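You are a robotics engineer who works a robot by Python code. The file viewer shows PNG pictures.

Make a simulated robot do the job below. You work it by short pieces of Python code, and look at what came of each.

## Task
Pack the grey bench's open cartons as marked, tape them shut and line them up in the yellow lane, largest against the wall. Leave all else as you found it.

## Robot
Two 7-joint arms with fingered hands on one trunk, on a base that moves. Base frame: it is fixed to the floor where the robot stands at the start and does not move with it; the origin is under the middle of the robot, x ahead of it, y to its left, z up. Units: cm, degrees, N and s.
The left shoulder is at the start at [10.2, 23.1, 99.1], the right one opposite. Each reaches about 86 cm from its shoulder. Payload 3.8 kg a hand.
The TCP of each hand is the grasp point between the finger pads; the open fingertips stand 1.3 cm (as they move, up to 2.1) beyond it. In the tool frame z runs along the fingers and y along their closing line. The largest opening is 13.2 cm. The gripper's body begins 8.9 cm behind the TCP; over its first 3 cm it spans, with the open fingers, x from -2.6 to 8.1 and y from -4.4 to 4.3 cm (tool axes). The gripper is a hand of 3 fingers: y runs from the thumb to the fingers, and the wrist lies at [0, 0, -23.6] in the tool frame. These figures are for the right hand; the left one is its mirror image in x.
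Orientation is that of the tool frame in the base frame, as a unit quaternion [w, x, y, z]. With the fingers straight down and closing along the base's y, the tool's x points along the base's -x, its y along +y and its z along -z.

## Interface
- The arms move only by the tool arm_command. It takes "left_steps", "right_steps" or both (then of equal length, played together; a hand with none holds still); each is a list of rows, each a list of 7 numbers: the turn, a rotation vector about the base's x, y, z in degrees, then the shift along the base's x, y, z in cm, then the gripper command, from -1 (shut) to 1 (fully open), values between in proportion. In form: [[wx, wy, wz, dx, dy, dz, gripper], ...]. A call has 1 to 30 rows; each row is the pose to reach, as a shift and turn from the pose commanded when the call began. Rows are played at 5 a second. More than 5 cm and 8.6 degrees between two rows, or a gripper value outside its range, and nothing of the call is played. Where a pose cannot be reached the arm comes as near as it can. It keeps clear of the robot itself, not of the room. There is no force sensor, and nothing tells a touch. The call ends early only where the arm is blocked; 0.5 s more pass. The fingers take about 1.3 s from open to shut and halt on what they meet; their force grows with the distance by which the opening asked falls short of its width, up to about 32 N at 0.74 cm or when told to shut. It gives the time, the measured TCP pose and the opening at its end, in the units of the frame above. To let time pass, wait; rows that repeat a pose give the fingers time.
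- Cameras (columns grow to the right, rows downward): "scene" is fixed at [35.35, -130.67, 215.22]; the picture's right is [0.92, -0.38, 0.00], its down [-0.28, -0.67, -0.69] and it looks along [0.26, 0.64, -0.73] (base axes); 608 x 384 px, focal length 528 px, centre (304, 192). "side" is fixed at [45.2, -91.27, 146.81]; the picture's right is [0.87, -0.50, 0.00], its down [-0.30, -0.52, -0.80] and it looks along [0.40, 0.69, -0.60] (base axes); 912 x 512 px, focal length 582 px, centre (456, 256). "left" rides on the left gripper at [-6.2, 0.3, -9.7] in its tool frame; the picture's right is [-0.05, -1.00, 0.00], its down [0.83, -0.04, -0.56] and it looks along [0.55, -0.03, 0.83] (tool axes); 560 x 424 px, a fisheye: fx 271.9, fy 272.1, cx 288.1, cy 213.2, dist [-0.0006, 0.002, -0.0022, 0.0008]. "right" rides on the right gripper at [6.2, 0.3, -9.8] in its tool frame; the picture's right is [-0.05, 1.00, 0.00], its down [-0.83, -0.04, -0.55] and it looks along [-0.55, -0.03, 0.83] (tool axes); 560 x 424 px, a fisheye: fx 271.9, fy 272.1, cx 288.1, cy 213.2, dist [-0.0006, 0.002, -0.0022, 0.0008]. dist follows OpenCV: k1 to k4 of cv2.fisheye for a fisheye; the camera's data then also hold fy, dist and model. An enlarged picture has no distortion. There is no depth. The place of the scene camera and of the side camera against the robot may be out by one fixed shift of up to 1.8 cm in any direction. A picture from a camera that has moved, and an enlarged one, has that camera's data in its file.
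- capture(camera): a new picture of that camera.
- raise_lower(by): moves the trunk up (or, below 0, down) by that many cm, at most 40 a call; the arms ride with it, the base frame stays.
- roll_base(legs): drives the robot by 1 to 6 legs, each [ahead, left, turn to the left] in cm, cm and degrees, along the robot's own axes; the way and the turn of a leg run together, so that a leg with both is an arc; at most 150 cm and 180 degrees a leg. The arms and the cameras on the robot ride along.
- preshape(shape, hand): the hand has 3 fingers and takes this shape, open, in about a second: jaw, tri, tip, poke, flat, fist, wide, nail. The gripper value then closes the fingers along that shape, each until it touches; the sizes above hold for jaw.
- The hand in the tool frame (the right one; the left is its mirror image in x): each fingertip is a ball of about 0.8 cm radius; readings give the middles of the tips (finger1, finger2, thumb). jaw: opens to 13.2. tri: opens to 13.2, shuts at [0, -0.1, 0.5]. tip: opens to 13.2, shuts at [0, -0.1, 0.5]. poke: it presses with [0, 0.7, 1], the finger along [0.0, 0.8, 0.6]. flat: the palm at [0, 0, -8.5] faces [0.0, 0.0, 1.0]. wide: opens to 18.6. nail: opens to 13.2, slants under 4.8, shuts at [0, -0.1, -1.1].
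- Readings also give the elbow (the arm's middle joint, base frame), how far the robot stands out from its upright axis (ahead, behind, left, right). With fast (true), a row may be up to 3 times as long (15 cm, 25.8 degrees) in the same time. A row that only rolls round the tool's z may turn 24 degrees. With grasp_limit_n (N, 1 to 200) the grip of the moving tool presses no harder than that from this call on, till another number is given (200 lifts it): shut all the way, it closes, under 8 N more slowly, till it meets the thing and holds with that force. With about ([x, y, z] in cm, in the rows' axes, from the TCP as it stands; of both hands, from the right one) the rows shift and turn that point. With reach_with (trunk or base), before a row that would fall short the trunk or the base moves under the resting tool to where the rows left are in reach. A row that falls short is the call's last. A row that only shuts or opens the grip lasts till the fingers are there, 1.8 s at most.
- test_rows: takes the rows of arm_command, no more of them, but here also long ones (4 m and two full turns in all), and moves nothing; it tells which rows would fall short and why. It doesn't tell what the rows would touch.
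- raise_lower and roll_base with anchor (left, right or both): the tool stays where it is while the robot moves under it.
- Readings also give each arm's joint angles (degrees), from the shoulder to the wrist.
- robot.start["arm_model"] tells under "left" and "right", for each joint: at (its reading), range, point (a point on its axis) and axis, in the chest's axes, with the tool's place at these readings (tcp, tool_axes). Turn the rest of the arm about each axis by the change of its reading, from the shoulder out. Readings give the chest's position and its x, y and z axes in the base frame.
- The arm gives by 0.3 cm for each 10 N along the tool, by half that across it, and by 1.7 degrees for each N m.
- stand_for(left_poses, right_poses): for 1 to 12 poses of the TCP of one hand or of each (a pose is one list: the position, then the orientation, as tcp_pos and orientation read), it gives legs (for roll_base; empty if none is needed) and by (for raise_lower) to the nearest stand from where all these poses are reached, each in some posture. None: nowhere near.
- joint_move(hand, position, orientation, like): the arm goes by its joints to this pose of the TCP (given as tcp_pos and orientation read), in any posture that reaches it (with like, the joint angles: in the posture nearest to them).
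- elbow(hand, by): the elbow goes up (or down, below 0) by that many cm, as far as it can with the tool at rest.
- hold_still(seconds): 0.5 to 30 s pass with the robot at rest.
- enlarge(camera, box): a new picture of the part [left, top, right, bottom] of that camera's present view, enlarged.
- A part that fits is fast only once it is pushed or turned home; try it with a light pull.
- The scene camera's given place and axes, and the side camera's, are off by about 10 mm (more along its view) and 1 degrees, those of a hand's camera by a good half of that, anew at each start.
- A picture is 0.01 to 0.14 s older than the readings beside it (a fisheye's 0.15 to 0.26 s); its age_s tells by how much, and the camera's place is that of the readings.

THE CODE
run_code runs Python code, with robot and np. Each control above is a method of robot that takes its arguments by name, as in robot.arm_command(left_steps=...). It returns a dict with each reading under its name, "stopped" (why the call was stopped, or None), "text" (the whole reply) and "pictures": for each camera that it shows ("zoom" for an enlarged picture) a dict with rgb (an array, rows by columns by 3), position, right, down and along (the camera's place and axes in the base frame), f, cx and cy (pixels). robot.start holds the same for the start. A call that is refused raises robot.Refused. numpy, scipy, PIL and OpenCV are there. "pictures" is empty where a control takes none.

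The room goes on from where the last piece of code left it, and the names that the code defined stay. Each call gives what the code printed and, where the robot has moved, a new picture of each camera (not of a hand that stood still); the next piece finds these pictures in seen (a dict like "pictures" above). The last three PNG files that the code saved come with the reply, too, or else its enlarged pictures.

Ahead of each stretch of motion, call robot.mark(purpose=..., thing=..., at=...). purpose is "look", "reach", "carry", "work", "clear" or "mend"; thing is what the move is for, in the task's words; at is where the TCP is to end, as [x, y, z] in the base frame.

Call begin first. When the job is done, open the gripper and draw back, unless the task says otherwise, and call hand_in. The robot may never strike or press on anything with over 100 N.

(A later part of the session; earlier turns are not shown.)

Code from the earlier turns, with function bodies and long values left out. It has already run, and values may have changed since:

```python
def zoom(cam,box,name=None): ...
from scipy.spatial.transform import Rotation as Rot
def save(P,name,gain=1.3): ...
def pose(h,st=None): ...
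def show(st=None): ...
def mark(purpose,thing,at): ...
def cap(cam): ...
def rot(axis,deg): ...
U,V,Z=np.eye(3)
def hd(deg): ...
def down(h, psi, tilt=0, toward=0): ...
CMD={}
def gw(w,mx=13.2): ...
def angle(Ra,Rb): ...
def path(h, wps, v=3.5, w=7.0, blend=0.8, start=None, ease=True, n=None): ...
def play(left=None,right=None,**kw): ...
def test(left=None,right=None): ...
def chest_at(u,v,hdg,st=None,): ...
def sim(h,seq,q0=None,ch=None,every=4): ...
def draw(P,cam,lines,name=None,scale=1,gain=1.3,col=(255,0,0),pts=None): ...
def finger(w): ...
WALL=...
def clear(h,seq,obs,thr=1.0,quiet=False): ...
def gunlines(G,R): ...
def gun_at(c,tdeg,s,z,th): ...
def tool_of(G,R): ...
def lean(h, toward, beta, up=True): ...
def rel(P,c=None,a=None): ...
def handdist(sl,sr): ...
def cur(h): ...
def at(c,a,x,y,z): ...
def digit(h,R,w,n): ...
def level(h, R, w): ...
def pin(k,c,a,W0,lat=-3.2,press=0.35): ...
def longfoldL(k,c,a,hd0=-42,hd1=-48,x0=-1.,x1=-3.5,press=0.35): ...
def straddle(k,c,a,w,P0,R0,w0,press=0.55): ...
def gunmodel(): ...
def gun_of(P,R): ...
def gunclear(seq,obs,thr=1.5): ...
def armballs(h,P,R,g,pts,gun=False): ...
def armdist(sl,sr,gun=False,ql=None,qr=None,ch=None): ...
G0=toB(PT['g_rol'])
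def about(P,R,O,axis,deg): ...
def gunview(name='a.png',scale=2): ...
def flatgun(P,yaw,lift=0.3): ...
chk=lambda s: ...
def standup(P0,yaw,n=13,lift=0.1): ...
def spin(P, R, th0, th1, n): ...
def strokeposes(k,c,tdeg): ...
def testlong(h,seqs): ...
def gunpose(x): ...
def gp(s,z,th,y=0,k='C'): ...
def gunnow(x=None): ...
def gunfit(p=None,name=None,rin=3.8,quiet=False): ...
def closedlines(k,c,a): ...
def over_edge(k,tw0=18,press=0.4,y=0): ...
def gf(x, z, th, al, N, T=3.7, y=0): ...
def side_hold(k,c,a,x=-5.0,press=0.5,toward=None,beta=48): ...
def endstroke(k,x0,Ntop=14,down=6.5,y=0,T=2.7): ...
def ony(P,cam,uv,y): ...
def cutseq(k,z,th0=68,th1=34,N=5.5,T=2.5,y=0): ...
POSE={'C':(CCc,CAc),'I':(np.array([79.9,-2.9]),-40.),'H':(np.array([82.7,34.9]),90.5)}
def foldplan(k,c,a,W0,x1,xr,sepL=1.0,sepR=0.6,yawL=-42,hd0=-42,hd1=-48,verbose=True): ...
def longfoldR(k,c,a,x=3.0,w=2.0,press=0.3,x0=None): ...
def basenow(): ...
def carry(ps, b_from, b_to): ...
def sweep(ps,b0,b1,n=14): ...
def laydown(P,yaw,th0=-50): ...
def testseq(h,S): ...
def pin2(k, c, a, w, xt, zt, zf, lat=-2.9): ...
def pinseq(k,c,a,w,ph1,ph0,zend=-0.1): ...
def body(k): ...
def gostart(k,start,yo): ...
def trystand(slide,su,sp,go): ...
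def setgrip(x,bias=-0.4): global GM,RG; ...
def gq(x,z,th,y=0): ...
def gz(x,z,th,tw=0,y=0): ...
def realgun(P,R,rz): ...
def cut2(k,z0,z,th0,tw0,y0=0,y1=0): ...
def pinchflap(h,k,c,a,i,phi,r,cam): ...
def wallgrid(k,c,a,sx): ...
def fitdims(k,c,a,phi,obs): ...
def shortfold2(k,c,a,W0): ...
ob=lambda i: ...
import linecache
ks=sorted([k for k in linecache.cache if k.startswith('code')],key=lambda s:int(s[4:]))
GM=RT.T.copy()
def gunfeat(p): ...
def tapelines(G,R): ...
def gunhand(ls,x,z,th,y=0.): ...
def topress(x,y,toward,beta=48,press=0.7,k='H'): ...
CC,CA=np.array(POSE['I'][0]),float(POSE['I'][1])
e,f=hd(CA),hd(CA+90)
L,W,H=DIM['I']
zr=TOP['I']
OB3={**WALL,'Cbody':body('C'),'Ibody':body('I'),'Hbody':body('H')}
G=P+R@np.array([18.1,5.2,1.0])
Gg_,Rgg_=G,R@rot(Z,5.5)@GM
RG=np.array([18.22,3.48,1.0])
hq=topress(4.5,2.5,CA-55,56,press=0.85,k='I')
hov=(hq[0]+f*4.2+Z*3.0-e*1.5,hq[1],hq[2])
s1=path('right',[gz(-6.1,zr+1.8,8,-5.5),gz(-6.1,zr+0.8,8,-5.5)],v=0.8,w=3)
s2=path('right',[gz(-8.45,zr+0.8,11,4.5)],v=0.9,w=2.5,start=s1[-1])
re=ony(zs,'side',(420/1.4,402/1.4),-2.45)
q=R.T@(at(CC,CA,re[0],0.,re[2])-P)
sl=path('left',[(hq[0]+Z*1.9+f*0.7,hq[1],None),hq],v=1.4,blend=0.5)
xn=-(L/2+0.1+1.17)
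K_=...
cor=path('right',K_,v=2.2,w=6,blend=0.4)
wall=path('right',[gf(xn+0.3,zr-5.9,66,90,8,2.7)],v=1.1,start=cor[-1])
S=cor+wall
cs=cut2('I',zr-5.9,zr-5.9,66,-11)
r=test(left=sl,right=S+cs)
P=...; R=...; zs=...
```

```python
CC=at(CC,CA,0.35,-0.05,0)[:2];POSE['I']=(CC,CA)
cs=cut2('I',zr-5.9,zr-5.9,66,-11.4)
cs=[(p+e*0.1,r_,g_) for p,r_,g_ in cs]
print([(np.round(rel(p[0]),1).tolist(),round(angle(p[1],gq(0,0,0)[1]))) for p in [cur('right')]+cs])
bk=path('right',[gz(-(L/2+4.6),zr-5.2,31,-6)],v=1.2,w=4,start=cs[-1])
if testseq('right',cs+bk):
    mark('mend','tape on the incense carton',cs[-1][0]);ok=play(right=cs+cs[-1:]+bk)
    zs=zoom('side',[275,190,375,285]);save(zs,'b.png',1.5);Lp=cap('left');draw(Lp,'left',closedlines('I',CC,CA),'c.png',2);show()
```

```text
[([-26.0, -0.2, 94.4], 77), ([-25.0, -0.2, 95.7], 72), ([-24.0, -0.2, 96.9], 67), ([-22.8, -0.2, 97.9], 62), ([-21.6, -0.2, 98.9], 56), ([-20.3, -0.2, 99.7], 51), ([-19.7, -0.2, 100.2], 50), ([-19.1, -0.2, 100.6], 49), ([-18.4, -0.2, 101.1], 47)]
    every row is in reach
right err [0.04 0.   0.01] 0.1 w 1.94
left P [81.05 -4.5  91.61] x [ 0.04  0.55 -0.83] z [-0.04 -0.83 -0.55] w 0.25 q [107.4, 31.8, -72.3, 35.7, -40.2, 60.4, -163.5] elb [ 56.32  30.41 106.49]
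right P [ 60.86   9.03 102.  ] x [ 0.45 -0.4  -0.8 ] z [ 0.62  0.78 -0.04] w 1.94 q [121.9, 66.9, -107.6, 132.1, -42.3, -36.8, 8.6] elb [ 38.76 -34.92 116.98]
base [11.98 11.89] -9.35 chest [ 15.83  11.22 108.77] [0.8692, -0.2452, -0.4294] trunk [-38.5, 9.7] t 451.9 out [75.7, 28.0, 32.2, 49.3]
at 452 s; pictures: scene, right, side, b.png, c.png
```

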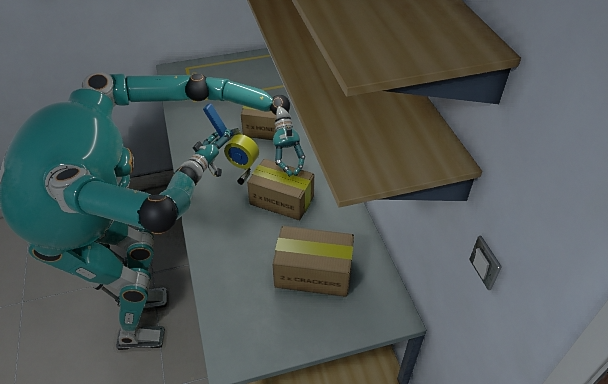

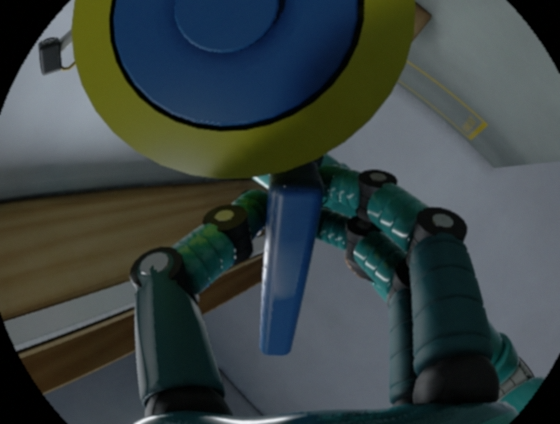

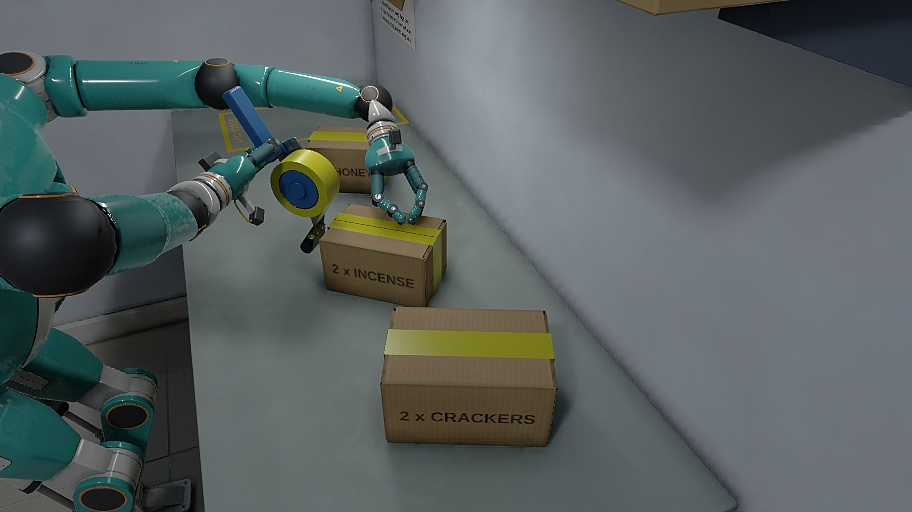

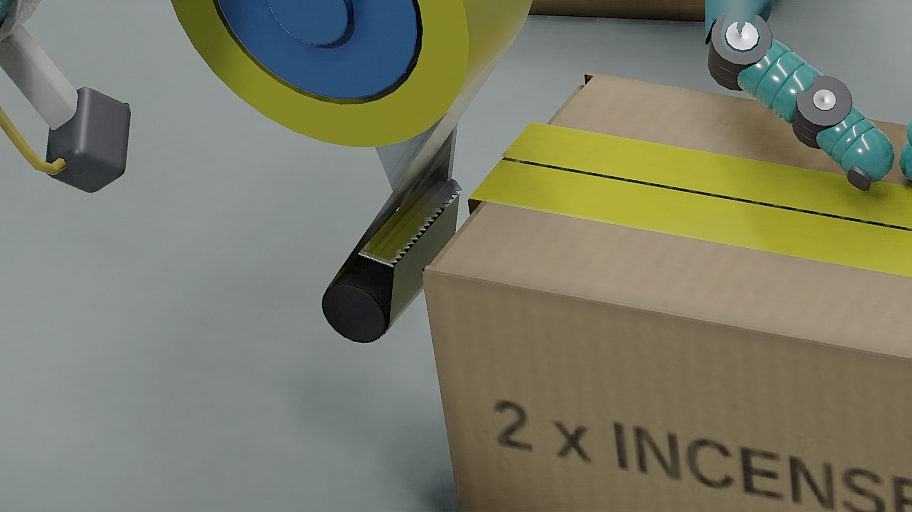

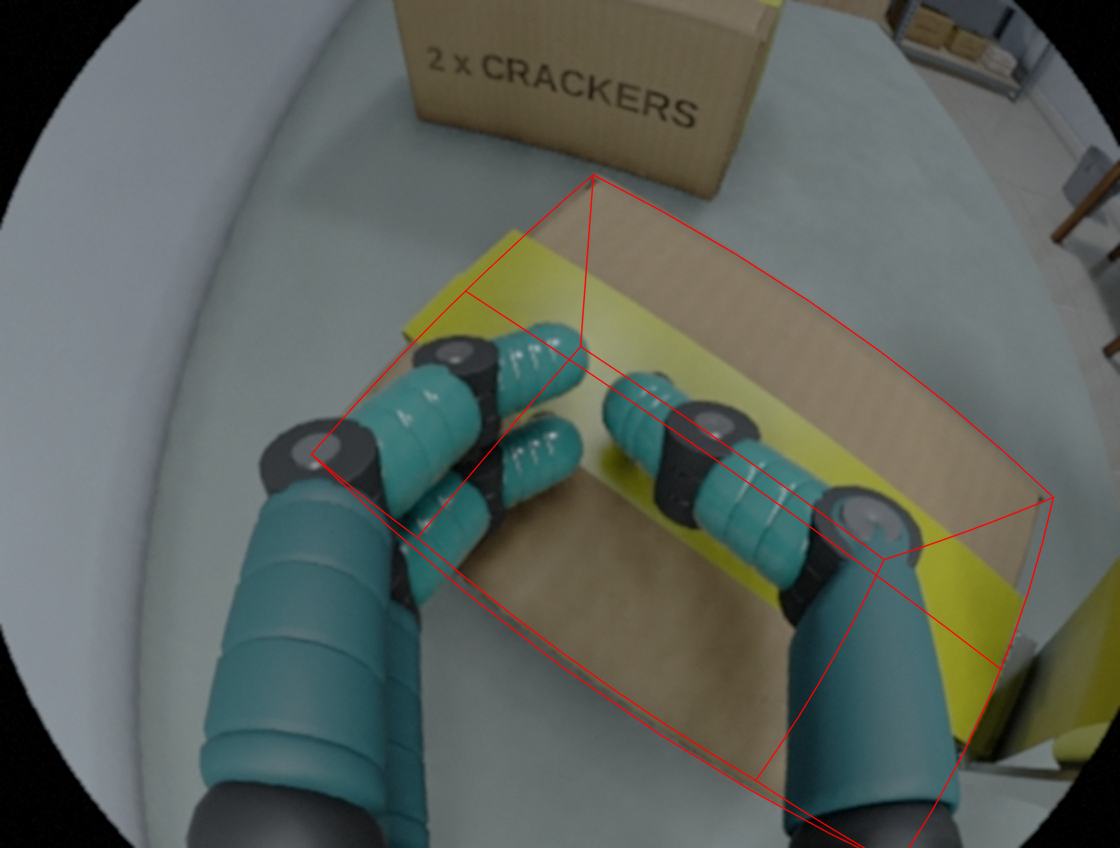

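```python
save(zoom('scene',[325,235,380,295]),'a.png',1.9)
save(zoom('side',[500,310,610,450]),'b.png',1.7)
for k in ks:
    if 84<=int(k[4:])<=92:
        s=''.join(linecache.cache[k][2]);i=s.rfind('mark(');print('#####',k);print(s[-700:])
```

```text
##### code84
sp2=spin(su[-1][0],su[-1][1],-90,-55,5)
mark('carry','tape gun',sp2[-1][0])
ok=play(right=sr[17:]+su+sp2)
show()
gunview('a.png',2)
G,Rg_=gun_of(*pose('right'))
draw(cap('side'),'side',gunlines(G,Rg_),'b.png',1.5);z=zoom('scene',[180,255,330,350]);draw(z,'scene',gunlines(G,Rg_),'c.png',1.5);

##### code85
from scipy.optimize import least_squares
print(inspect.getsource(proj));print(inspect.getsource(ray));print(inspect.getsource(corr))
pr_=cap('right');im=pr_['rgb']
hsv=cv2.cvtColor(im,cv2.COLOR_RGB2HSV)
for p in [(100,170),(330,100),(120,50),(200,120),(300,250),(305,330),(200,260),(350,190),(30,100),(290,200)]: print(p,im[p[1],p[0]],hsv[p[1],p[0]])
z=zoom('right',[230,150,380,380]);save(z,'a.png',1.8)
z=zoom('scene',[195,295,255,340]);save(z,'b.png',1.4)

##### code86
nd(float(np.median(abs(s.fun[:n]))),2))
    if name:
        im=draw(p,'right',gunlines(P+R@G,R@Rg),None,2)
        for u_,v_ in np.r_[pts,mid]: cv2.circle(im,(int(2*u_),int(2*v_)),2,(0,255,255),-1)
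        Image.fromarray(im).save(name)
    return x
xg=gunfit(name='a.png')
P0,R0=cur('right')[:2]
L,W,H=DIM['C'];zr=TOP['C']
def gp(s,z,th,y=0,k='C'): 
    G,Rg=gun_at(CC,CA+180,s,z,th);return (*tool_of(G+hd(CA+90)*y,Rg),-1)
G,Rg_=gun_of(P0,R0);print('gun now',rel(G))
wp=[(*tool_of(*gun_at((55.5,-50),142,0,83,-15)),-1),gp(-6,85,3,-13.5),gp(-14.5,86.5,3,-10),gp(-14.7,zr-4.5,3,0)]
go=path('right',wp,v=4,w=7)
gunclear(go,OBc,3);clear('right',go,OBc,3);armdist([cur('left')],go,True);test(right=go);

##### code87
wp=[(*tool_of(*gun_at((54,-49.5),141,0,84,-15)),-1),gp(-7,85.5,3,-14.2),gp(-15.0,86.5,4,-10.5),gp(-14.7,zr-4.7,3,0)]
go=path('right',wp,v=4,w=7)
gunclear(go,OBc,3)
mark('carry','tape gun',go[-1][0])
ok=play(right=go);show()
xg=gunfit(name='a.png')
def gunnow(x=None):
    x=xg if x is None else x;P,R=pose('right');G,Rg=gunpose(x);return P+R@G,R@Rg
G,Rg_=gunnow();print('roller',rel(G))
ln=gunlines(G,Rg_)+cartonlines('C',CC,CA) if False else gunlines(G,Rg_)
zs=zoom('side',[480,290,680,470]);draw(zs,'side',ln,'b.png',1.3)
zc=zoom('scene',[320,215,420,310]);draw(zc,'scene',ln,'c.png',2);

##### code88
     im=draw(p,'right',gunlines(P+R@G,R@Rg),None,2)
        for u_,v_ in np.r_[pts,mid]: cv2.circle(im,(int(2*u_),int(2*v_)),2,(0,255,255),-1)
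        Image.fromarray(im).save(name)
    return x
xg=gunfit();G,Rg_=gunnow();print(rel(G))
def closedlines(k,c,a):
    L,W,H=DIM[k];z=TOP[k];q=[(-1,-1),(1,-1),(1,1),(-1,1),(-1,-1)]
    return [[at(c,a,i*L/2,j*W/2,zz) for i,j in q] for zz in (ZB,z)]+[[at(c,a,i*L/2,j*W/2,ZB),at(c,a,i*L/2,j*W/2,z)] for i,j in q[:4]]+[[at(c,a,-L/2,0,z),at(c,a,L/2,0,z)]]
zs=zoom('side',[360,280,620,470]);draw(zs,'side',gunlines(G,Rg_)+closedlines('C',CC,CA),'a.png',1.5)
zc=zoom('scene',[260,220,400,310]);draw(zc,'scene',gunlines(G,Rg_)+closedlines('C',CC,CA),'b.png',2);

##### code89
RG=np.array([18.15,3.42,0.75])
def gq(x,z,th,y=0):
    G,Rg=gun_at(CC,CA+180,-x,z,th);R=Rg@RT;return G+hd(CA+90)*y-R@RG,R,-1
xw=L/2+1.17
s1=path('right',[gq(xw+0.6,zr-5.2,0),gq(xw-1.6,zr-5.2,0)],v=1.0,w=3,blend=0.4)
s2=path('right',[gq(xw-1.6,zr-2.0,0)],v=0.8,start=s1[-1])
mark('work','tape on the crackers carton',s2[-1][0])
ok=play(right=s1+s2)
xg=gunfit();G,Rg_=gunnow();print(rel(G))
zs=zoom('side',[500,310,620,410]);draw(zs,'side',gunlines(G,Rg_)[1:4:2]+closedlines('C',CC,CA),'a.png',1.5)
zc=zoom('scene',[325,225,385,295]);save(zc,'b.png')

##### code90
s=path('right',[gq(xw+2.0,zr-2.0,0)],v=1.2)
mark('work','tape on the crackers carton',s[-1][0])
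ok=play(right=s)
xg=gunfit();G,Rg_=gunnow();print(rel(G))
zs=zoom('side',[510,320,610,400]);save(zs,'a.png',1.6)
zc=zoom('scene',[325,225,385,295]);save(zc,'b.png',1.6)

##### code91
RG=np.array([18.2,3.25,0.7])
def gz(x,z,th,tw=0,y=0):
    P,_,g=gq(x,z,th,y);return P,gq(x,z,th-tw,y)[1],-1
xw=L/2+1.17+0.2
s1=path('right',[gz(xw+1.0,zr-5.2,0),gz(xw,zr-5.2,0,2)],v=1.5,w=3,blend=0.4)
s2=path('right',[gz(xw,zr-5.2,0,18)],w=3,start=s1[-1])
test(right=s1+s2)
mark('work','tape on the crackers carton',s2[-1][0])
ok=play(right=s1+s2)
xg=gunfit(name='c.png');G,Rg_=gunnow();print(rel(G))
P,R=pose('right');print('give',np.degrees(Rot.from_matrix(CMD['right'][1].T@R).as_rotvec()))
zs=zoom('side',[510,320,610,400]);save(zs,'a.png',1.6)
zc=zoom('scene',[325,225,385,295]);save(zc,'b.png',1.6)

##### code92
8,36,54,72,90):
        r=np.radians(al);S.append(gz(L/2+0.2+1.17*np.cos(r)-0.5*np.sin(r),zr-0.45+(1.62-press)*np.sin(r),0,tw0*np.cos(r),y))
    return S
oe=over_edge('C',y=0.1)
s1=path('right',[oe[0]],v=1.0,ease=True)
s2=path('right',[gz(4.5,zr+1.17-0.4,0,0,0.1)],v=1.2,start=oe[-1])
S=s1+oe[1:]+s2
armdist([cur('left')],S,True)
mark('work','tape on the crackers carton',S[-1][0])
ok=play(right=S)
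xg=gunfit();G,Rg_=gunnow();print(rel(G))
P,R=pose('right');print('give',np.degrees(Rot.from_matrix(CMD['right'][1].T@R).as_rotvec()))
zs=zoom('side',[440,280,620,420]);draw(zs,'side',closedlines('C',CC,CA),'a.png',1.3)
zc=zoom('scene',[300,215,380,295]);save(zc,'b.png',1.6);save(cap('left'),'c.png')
at 452 s; pictures: a.png, b.png
```

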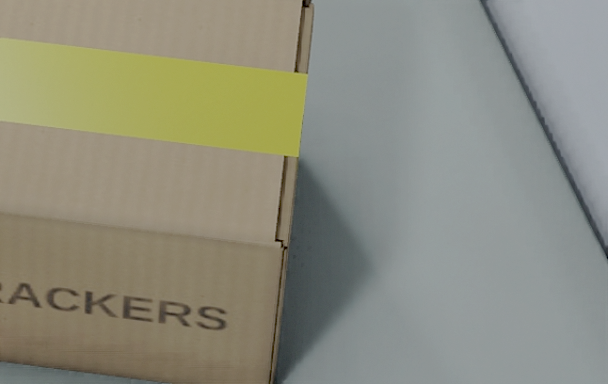

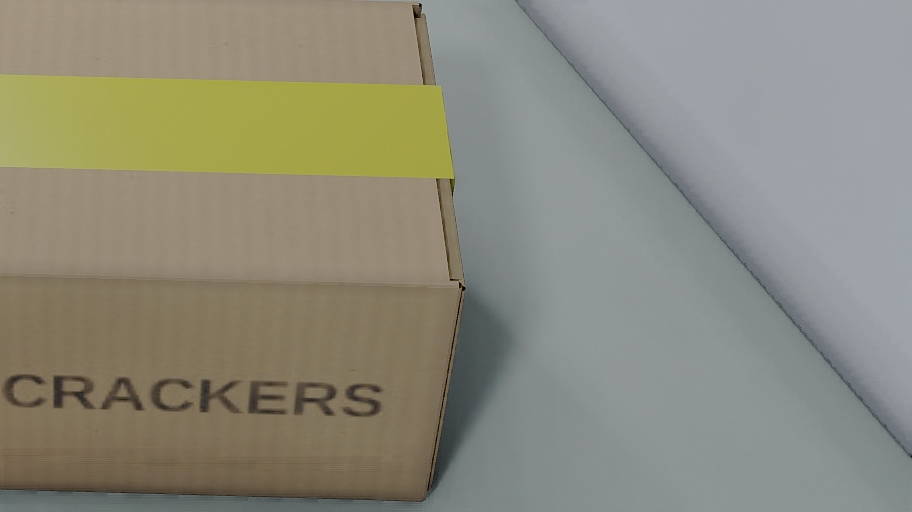

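```python
OB3={**WALL,'Cbody':body('C'),'Ibody':body('I'),'Hbody':body('H')}
def layplan(PK,YK,th0=-58):
    F,su,sp=laydown(PK,YK,th0);dn=sp[::-1]+su[::-1]+[F]
    mid=(*tool_of(*gun_at((59.5,5.5),(141.8+YK)/2+8,0,85.0,2)),-1)
    sr=path('right',[mid,(dn[0][0]+Z*1.6,*dn[0][1:]),dn[0]],v=3.5,w=7)
    return sr,dn
for PK,YK in (((61.4,-13.),92),((61.4,-13.),100),((62.5,-13.),108)):
    sr,dn=layplan(PK,YK);S=sr+dn[1:]
    print(PK,YK,len(sr),len(dn),dn[0][0]);gunclear(S,OB3,2.5);clear('right',S,OB3,2.5);testseq('right',S)
sr,dn=layplan((61.4,-13.),92);sim('right',sr+dn[1:],every=3);
G,Rg=gun_of(*dn[-1][:2]);print(G,G0 if 'G0' in globals() else None)
```

```text
(61.4, -13.0) 92 18 19 [ 55.57 -10.6   90.02]
gun {'bench': (-0.01, 34, 26), 'Ibody': (0.57, 7, 30)}
right clearance {'bench': (1.65, 35, 'f1tip')}
    right hand would fall short: row 9, 10, 11, 12, 13, 14, 15, 16, 17, 18, 22, 23, 24 (row 9: the arm would meet the robot's body; short by 0.6 cm and 2.0 degrees; another posture of the arm reaches the last pose; with reach_with the
(61.4, -13.0) 100 17 19 [ 55.29 -11.43  90.02]
gun {'bench': (-0.01, 33, 26), 'Ibody': (0.5, 7, 30)}
right clearance {'bench': (1.65, 34, 'f1tip')}
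    right hand would fall short: row 11, 12, 13, 14 (row 11: joint 4 at its end (1 is at the shoulder); short by 1.0 cm and 4.0 degrees; another posture of the arm reaches the last pose; with reach_with the robot looks for a place fro
(62.5, -13.0) 108 17 19 [ 56.23 -12.3   90.02]
gun {'bench': (-0.01, 33, 26), 'Ibody': (0.23, 7, 30)}
right clearance {'bench': (1.65, 34, 'f1tip')}
    every row is in reach
0 [ 60.8   8.7 102.1] [ 121   67 -107  133  -42  -38    9] err 0.0 0.0 elb [ 39. -35. 117.] reach 30.3
3 [ 61.    5.8 102.8] [ 117   70 -104  138  -35  -47   18] err 0.0 0.0 elb [ 38. -36. 116.] reach 28.0
6 [ 60.8   2.7 102.9] [ 113   72 -101  142  -28  -56   28] err 0.0 0.0 elb [ 37. -38. 114.] reach 25.6
9 [59.2 -1.4 99.6] [ 140   49 -147  144  -36  -95   73] err 0.1 0.1 elb [ 43. -26. 123.] reach 24.9
10 [58.7 -2.7 98.4] [ 136   48 -147  144  -36 -101   77] err 0.3 0.4 elb [ 44. -26. 121.] reach 24.9
11 [58.2 -4.1 97.2] [ 133   47 -147  144  -35 -106   82] err 0.4 0.6 elb [ 45. -26. 120.] reach 24.9
12 [57.6 -5.5 96. ] [ 130   45 -147  144  -34 -110   88] err 0.5 0.8 elb [ 45. -26. 118.] reach 24.9
13 [57.1 -6.8 94.9] [ 127   44 -147  144  -33 -114   93] err 0.6 0.9 elb [ 46. -26. 116.] reach 24.9
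14 [56.5 -8.2 93.7] [ 122   47 -144  144  -34 -115   95] err 0.7 1.0 elb [ 45. -28. 114.] reach 24.9
15 [56.  -9.5 92.5] [ 117   51 -140  144  -35 -115   97] err 0.8 1.1 elb [ 44. -30. 112.] reach 24.9
16 [ 55.6 -10.6  91.1] [ 112   53 -138  144  -36 -115   99] err 0.5 0.8 elb [ 43. -31. 110.] reach 24.9
18 [ 55.6 -11.3  89.4] [ 109   55 -137  143  -39 -113  104] err 0.0 0.0 elb [ 42. -32. 109.] reach 25.3
21 [ 55.6 -12.9  87.1] [ 103   58 -135  140  -44 -109  122] err 0.0 0.0 elb [ 40. -35. 107.] reach 27.0
24 [ 56.7 -13.2  86.6] [ 123   54 -147  144  -23 -100  143] err 0.2 0.2 elb [ 43. -31. 115.] reach 24.9
25 [ 57.3 -13.1  86.6] [ 129   56 -147  144  -16  -90  143] err 0.8 0.5 elb [ 42. -31. 118.] reach 24.9
26 [ 57.9 -13.1  86.5] [ 136   59 -147  144   -7  -78  142] err 0.7 0.1 elb [ 41. -31. 121.] reach 24.9
27 [ 58.4 -13.1  86.2] [ 142   60 -147  144    2  -67  139] err 0.0 0.0 elb [ 39. -31. 124.] reach 25.1
30 [ 59.9 -13.1  84.8] [ 152   58 -147  132   37  -37  119] err 0.0 0.0 elb [ 38. -29. 128.] reach 30.9
33 [ 60.9 -13.   82.5] [ 150   52 -145  113  100  -30   62] err 0.0 0.0 elb [ 40. -26. 128.] reach 39.4
35 [ 61.4 -13.   81.1] [ 140   51 -134   98  122  -47   39] err 0.0 0.0 elb [ 43. -26. 124.] reach 45.3
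[64.16  5.51 81.09] [65.44  5.54 80.99]
at 452 s; pictures: scene, side
```

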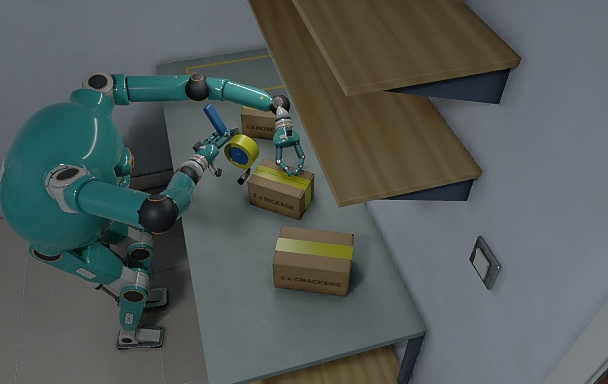

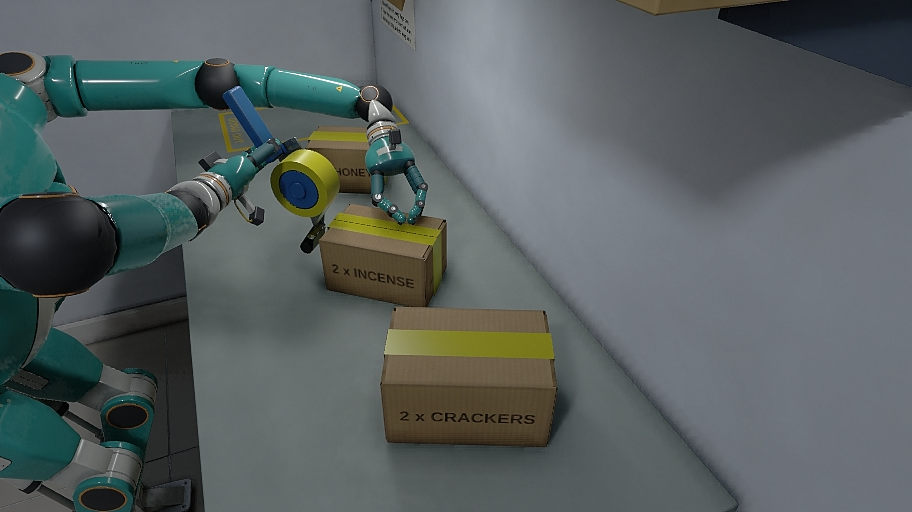

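```python
def layplan2(P0_,Y0,P1,Y1,th0=-58,midp=(56.5,3.5),midth=-2):
    n=13;su=[]
    for i in range(n):
        t=np.interp((i+1)/n,[0,0.75],[0,1]);t=t*t*(3-2*t)
        Pp_=np.array(P1)+(np.array(P0_)-P1)*t;y=Y1+(Y0-Y1)*t
        su.append(standup(flatgun(Pp_,y,0.1)[0],y,n)[i])
    sp=spin(su[-1][0],su[-1][1],-90,th0,5);F=(*flatgun(P1,Y1,0.1),-1)
    dn=sp[::-1]+su[::-1]+[F]
    mid=(*tool_of(*gun_at(midp,(141.8+Y0)/2,0,85.0,midth)),-1)
    sr=path('right',[mid,(dn[0][0]+Z*1.6,*dn[0][1:]),dn[0]],v=3.5,w=7)
    dn2=path('right',dn[1:],v=3,w=7.6,blend=0.3,start=dn[0])
    return sr,dn2
for P0_,Y0 in (((62,-14.),120),((62,-15.),128),((62.5,-15.),114)):
    sr,dn=layplan2(P0_,Y0,(61.6,-13.),93);S=sr+dn
    print(P0_,Y0,len(sr),len(dn),dn[0][0]);gunclear(S,OB3,2.5);clear('right',S,OB3,2.5);testseq('right',S)
```

```text
(62, -14.0) 120 16 19 [ 55.85 -14.84  89.78]
gun {'bench': (0.03, 32, 26), 'Ibody': (1.45, 0, 1)}
right clearance {'bench': (1.65, 34, 'f1tip')}
    every row is in reach
(62, -15.0) 128 16 19 [ 56.03 -16.7   89.78]
gun {'bench': (0.03, 18, 28), 'Ibody': (1.43, 6, 30)}
right clearance {'bench': (1.65, 34, 'f1tip')}
    every row is in reach
(62.5, -15.0) 114 17 19 [ 56.29 -15.19  89.79]
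gun {'bench': (0.02, 33, 26), 'Ibody': (1.42, 0, 1)}
right clearance {'bench': (1.65, 35, 'f1tip')}
    every row is in reach
at 452 s; pictures: scene, side
```

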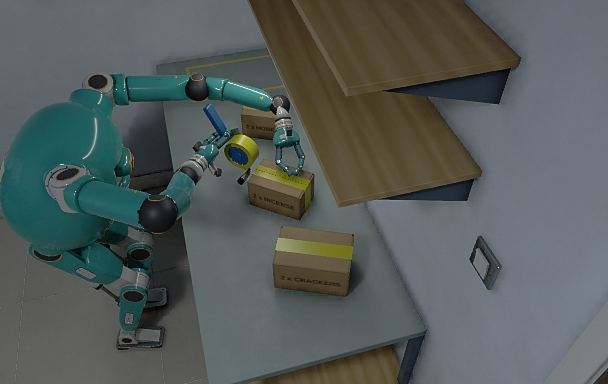

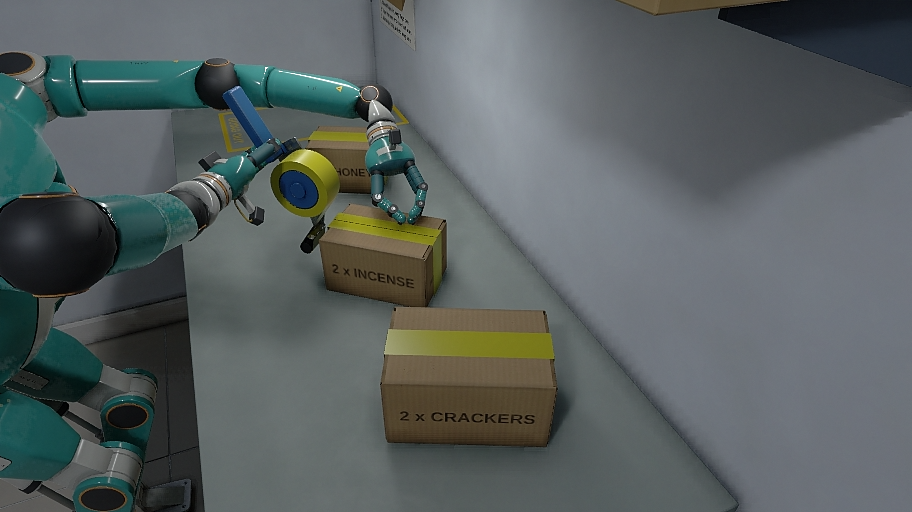

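```python
sr,dn=layplan2((62,-14.5),122,(61.6,-13.),95)
Pl,Rl,gl=cur('left')
restL=(np.array([70,17,99.5]),lean('left',-68,42),gl)
sl=path('left',[(Pl+Z*3+f*1.0,None,None),(Pl+Z*6+f*8-e*4,None,None),restL],v=3.0,w=6)
print(len(sl),len(sr));armdist(sl,sr,True);clear('left',sl[1:],OB3,3)
r=test(left=sl,right=sr)
if 'every row' in r['text']:
    mark('carry','tape gun',dn[-1][0]);ok=play(left=sl,right=sr[:-2])
    Lp=cap('left');draw(Lp,'left',wallgrid('I',CC,CA,-1),'a.png',2,gain=1.7);show()
    zs=zoom('side',[170,180,400,360]);save(zs,'b.png')
```

```text
12 16
arms (5.7, 0, 'thprox', 'gun')
left clearance {'Ibody': (1.95, 0, 'f2tip')}
every row is in reach
left fingertips at the last pose, as now bent (base frame): [[72.6, 8.1, 99.9], [72.1, 9.8, 98.3], [70.4, 8.5, 99.2]]
right fingertips at the last pose, as now bent (base frame): [[53.3, -19.6, 90.6], [54.4, -21.6, 91.6], [54.5, -22.2, 88.3]]
left err [-0.03 -0.15  0.  ] 0.3 w 0.29
right err [ 0.2  -0.01  0.06] 0.2 w 1.87
left P [69.97 16.85 99.5 ] x [-0.28  0.69 -0.67] z [ 0.25 -0.62 -0.74] w 0.29 q [121.6, 85.7, -87.2, 109.7, -65.3, 44.8, -103.3] elb [ 46.49  55.51 118.41]
right P [ 56.27 -13.82  92.8 ] x [-0.43  0.67 -0.61] z [0.84 0.54 0.01] w 1.87 q [79.7, 97.6, -95.1, 136.1, -80.4, -43.4, 113.2] elb [ 21.63 -44.8  111.41]
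base [11.98 11.89] -9.35 chest [ 15.89  11.24 108.47] [0.8669, -0.2444, -0.4345] trunk [-38.5, 9.7] t 455.3 out [60.4, 28.0, 56.2, 61.9]
at 455 s; pictures: scene, right, left, side, a.png, b.png
```

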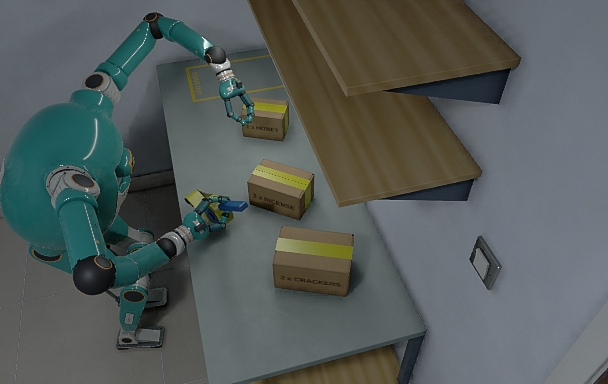

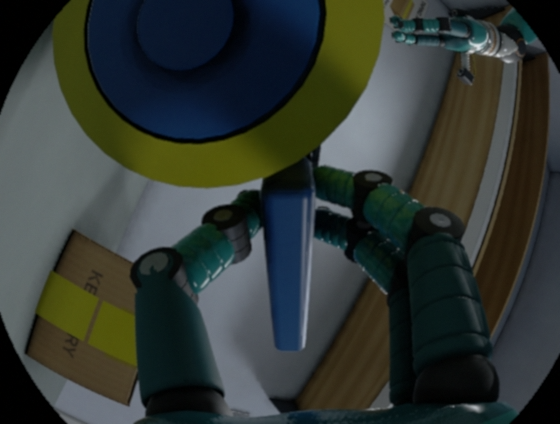

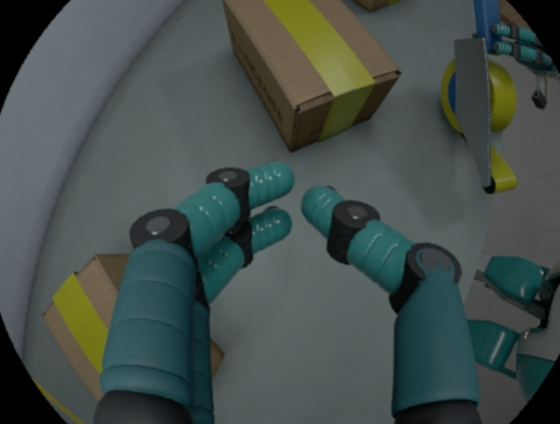

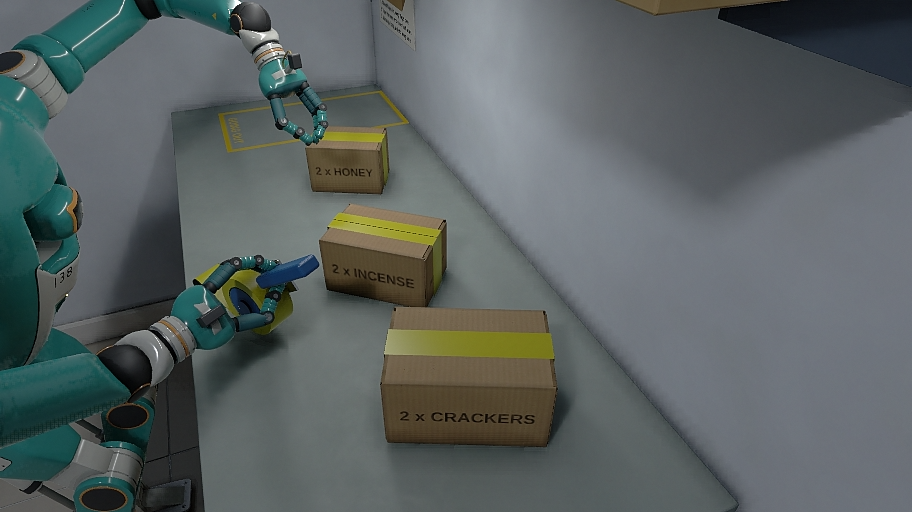

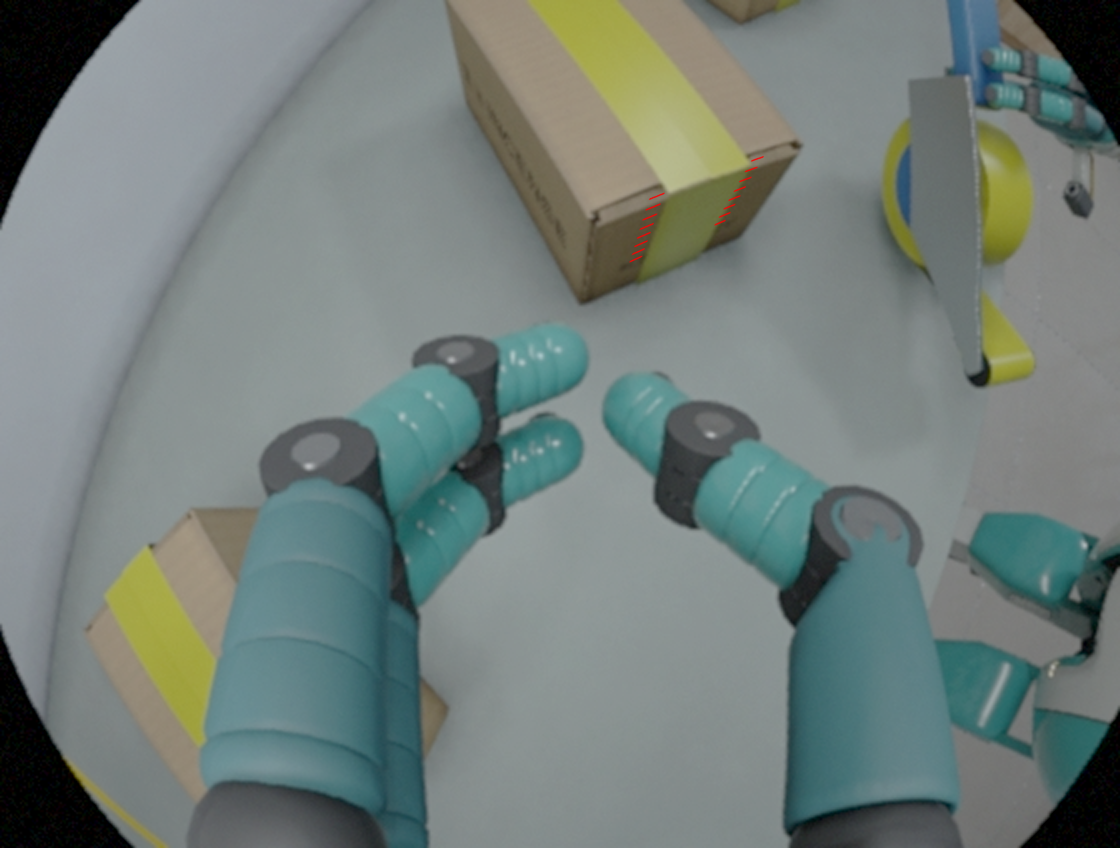

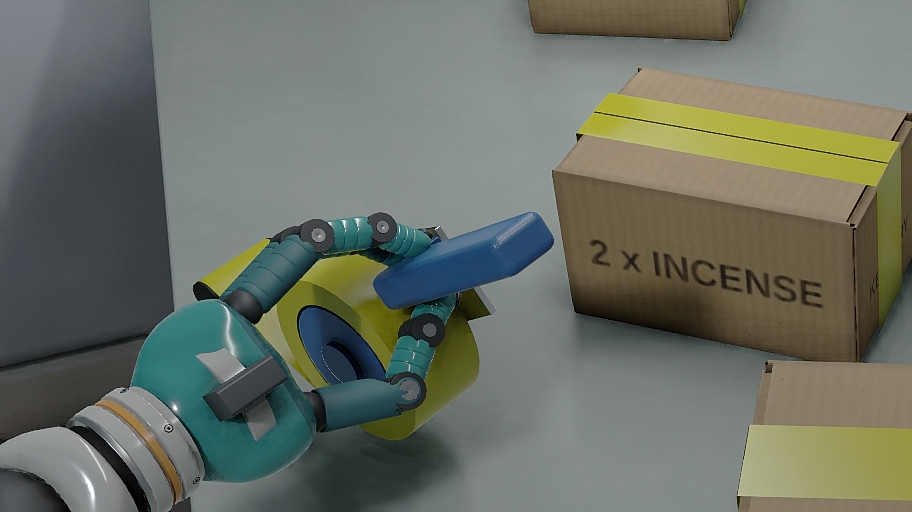

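```python
S=sr[-2:]+dn
if testseq('right',S):
    mark('carry','tape gun',S[-1][0]);ok=play(right=S);show()
    gunview('a.png')
    Rg0=np.c_[hd(92),hd(2),Z];zs=zoom('side',[190,200,400,360]);draw(zs,'side',gunlines(np.array(G0),Rg0),'b.png',1.3)
    draw(cap('left'),'left',gunlines(np.array(G0),Rg0),'c.png',2)
```

```text
every row is in reach
right err [-0.04  0.03  0.  ] 0.2 w 1.96
left P [69.96 16.86 99.49] x [-0.28  0.69 -0.67] z [ 0.25 -0.62 -0.74] w 0.29 q [122.2, 85.5, -88.7, 109.6, -65.0, 44.0, -103.7] elb [ 46.12  55.54 119.04]
right P [ 61.56 -12.97  81.09] x [-0.09  1.    0.  ] z [ 0.  0. -1.] w 1.96 q [132.6, 56.0, -121.4, 97.6, 111.4, -55.4, 41.1] elb [ 42.15 -29.34 120.86]
base [11.98 11.89] -9.35 chest [ 15.75  11.19 108.52] [0.8685, -0.2448, -0.4311] trunk [-38.5, 9.7] t 460.4 out [60.4, 28.0, 56.2, 43.4]
at 460 s; pictures: scene, right, side, a.png, b.png, c.png
```

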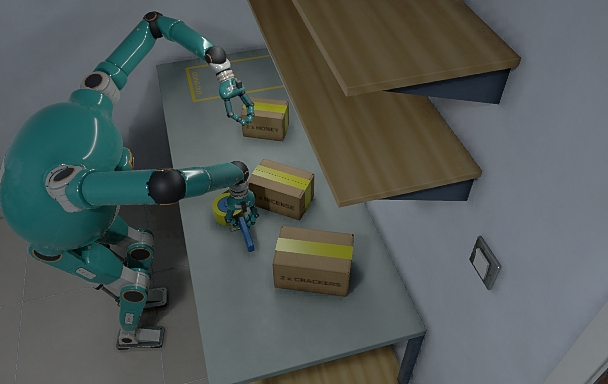

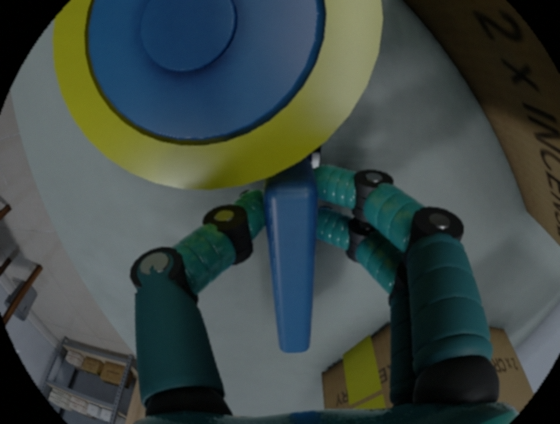

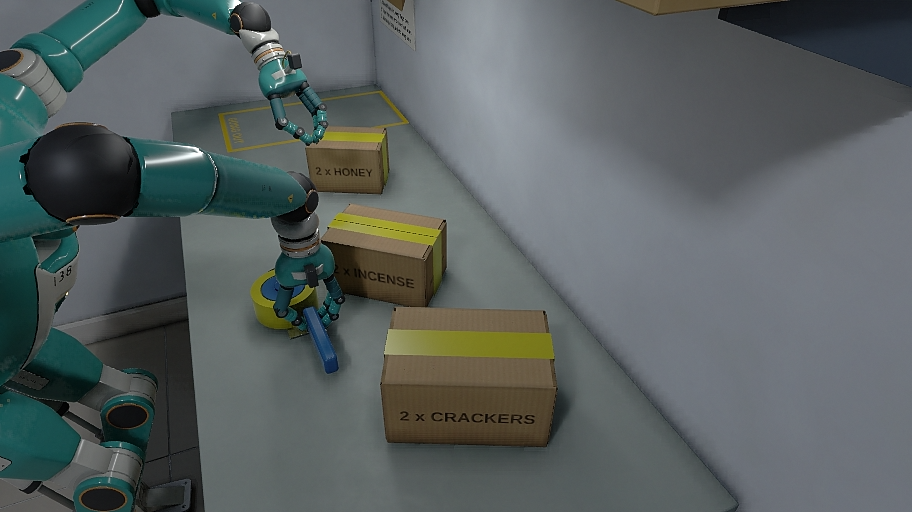

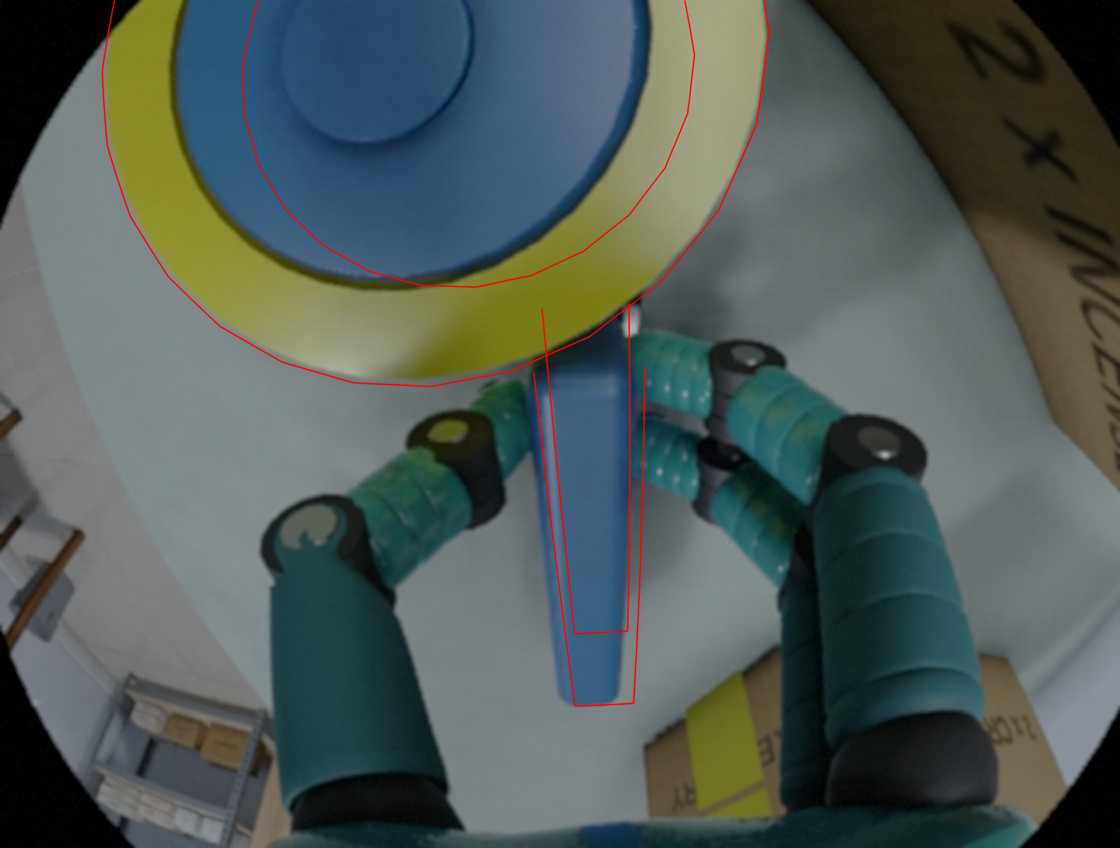

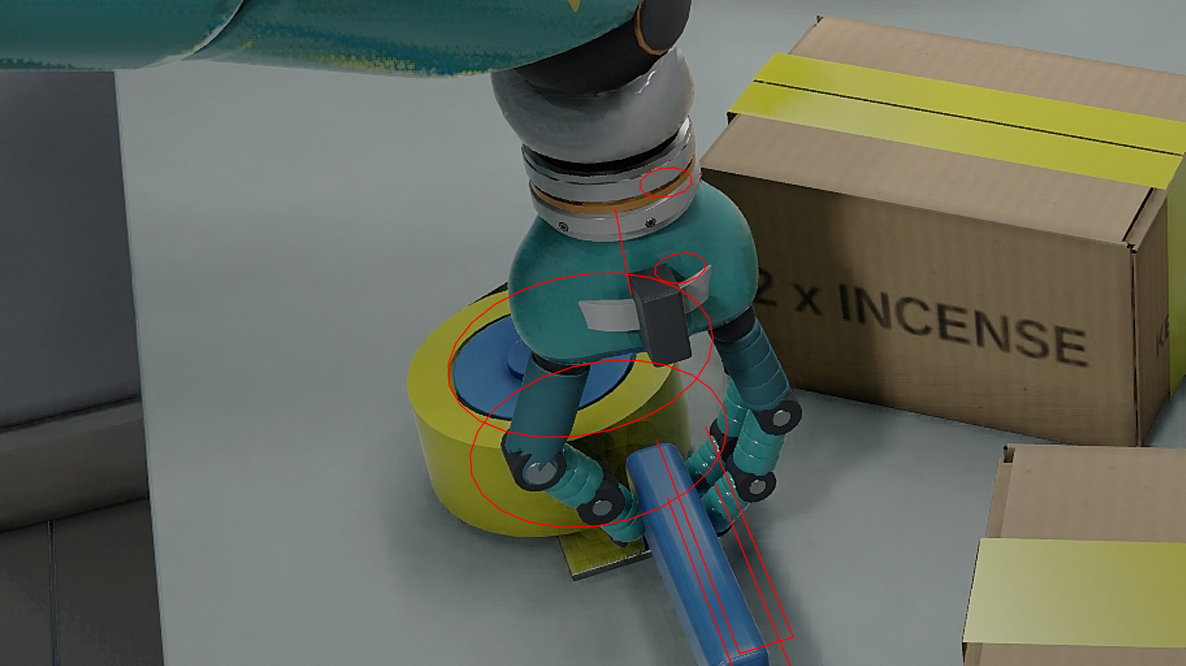

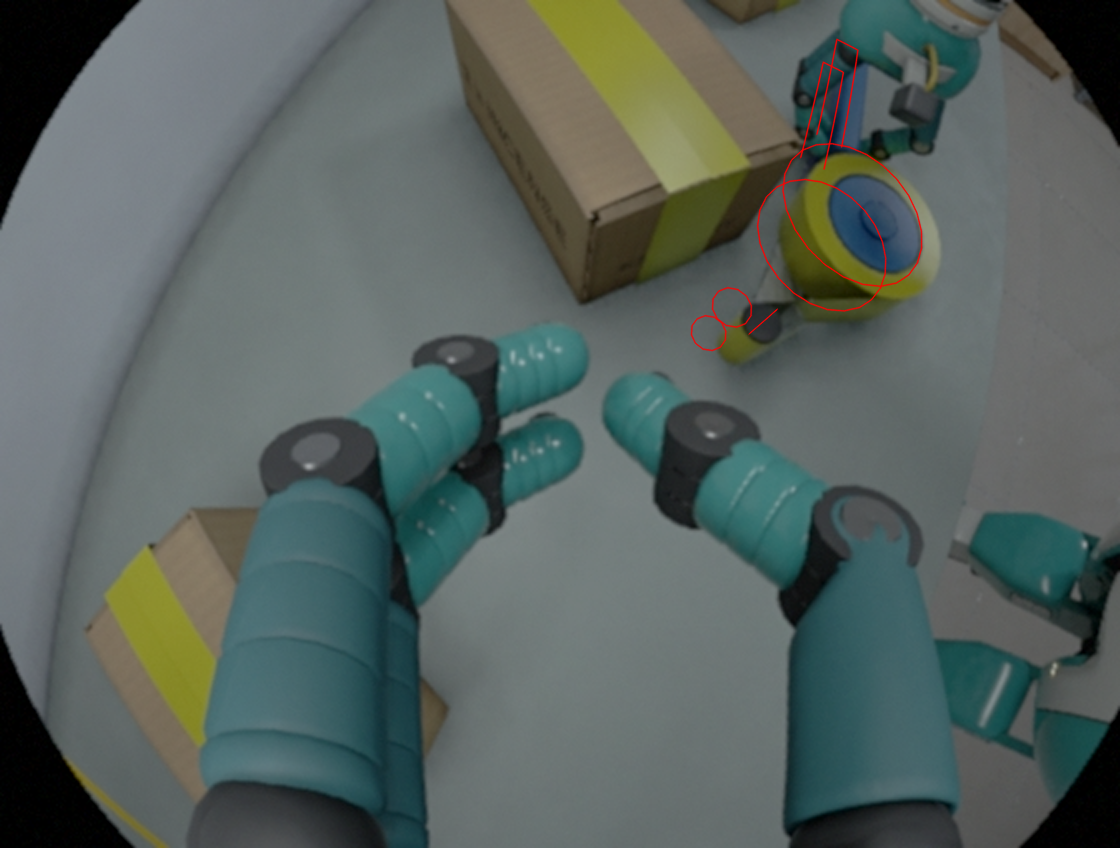

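```python
for w_ in (11.2,12.45,13.2): print(w_,np.round(finger(w_),2).tolist())
B0=basenow();Bc=(15.7,-44.,0.);Bl=(15.7,38.,0.)
cC,aC=POSE['C']
gC=(np.array([*cC,86.5]),down('left',aC),1.0);preC=(gC[0]+Z*11.5,gC[1],1.0);preC0=carry(preC,Bc,B0)
print(preC0[0])
P,R,g=cur('right')
restR=carry((np.array([57,-26,101.]),lean('right',55,32),gw(4.6)),(15.7,0,0),B0);print(restR[0])
sr=[(P,R,gw(4.6))]*2
sr+=path('right',[(P+Z*6,R,None),restR],v=3.4,w=7,start=sr[-1])
sl=path('left',[(preC0[0],preC0[1],1.0)],v=3,w=5.5,n=len(sr))
clear('right',sr,OB3,2.5);clear('left',sl,OB3,4);ql,qr=armdist(sl,sr);r=test(left=sl,right=sr)
chc=chest_at(*Bc);chl=chest_at(*Bl)
q=sim('left',[preC,gC],ql,chc,every=1)
plC=(np.array([80.3,75.6,86.5]),down('left',-89.3),-1);upC=(plC[0]+Z*14.5,plC[1],-1);upC0=carry(upC,Bl,Bc)
sw=path('left',[(gC[0]+Z*14.5,None,None),upC0],start=gC);q=sim('left',sw,q,chc,every=3);q=sim('left',[upC,plC],q,chl,every=1)
```

```text
11.2 [[3.2, -9.3], [5.71, -4.86], [7.3, -1.85], [6.4, 0.48]]
12.45 [[3.2, -9.3], [5.77, -4.89], [7.51, -1.97], [7.02, 0.48]]
13.2 [[3.2, -9.3], [5.8, -4.91], [7.58, -2.01], [7.4, 0.48]]
[75.79  9.24 98.  ]
[ 48.51 -20.48 101.  ]
right clearance {'bench': (1.65, 1, 'f1tip')}
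left clearance {}
arms (17.42, 4, 'thdip', 'cam')
every row is in reach
left fingertips at the last pose, as now bent (base frame): [[77.8, 0.6, 97.5], [76.0, 2.2, 97.5], [75.6, -0.1, 97.6]]
right fingertips at the last pose, as now bent (base frame): [[47.7, -25.8, 101.4], [46.1, -27.0, 100.0], [44.8, -23.9, 100.8]]
0 [ 79.1 -36.2  98. ] [ 134   37 -100   52  -62   89  -75] err 0.0 0.0 elb [ 55. -19. 121.] reach 58.3
1 [ 79.1 -36.2  86.5] [ 125   37 -103   58  -65   77  -71] err 0.0 0.0 elb [ 56. -18. 116.] reach 57.1
0 [ 79.1 -36.2  87.7] [ 126   37 -102   58  -65   78  -72] err 0.0 0.0 elb [ 56. -18. 116.] reach 57.1
3 [ 79.1 -36.2  97.8] [ 134   37 -100   52  -62   89  -75] err 0.0 0.0 elb [ 55. -19. 121.] reach 58.2
6 [ 79.4 -29.6 101. ] [135  46 -99  55 -63  92 -94] err 0.0 0.0 elb [ 54. -15. 122.] reach 57.8
9 [ 79.8 -20.  101. ] [ 132   56  -98   56  -66   94 -123] err 0.0 0.0 elb [ 52.  -9. 121.] reach 57.5
12 [ 80.1 -10.4 101. ] [ 130   62  -97   49  -69   96 -156] err 0.0 0.0 elb [ 51.  -6. 120.] reach 58.8
14 [ 80.3  -6.4 101. ] [ 128   62  -97   43  -70   97 -172] err 0.0 0.0 elb [ 51.  -5. 120.] reach 59.8
0 [ 80.3  75.6 101. ] [ 128   62  -97   43  -70   97 -172] err 0.0 0.0 elb [ 51.  77. 120.] reach 59.8
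1 [80.3 75.6 86.5] [ 115   64  -98   54  -70   80 -167] err 0.0 0.0 elb [ 51.  79. 114.] reach 57.9
at 460 s; pictures: scene, side
```

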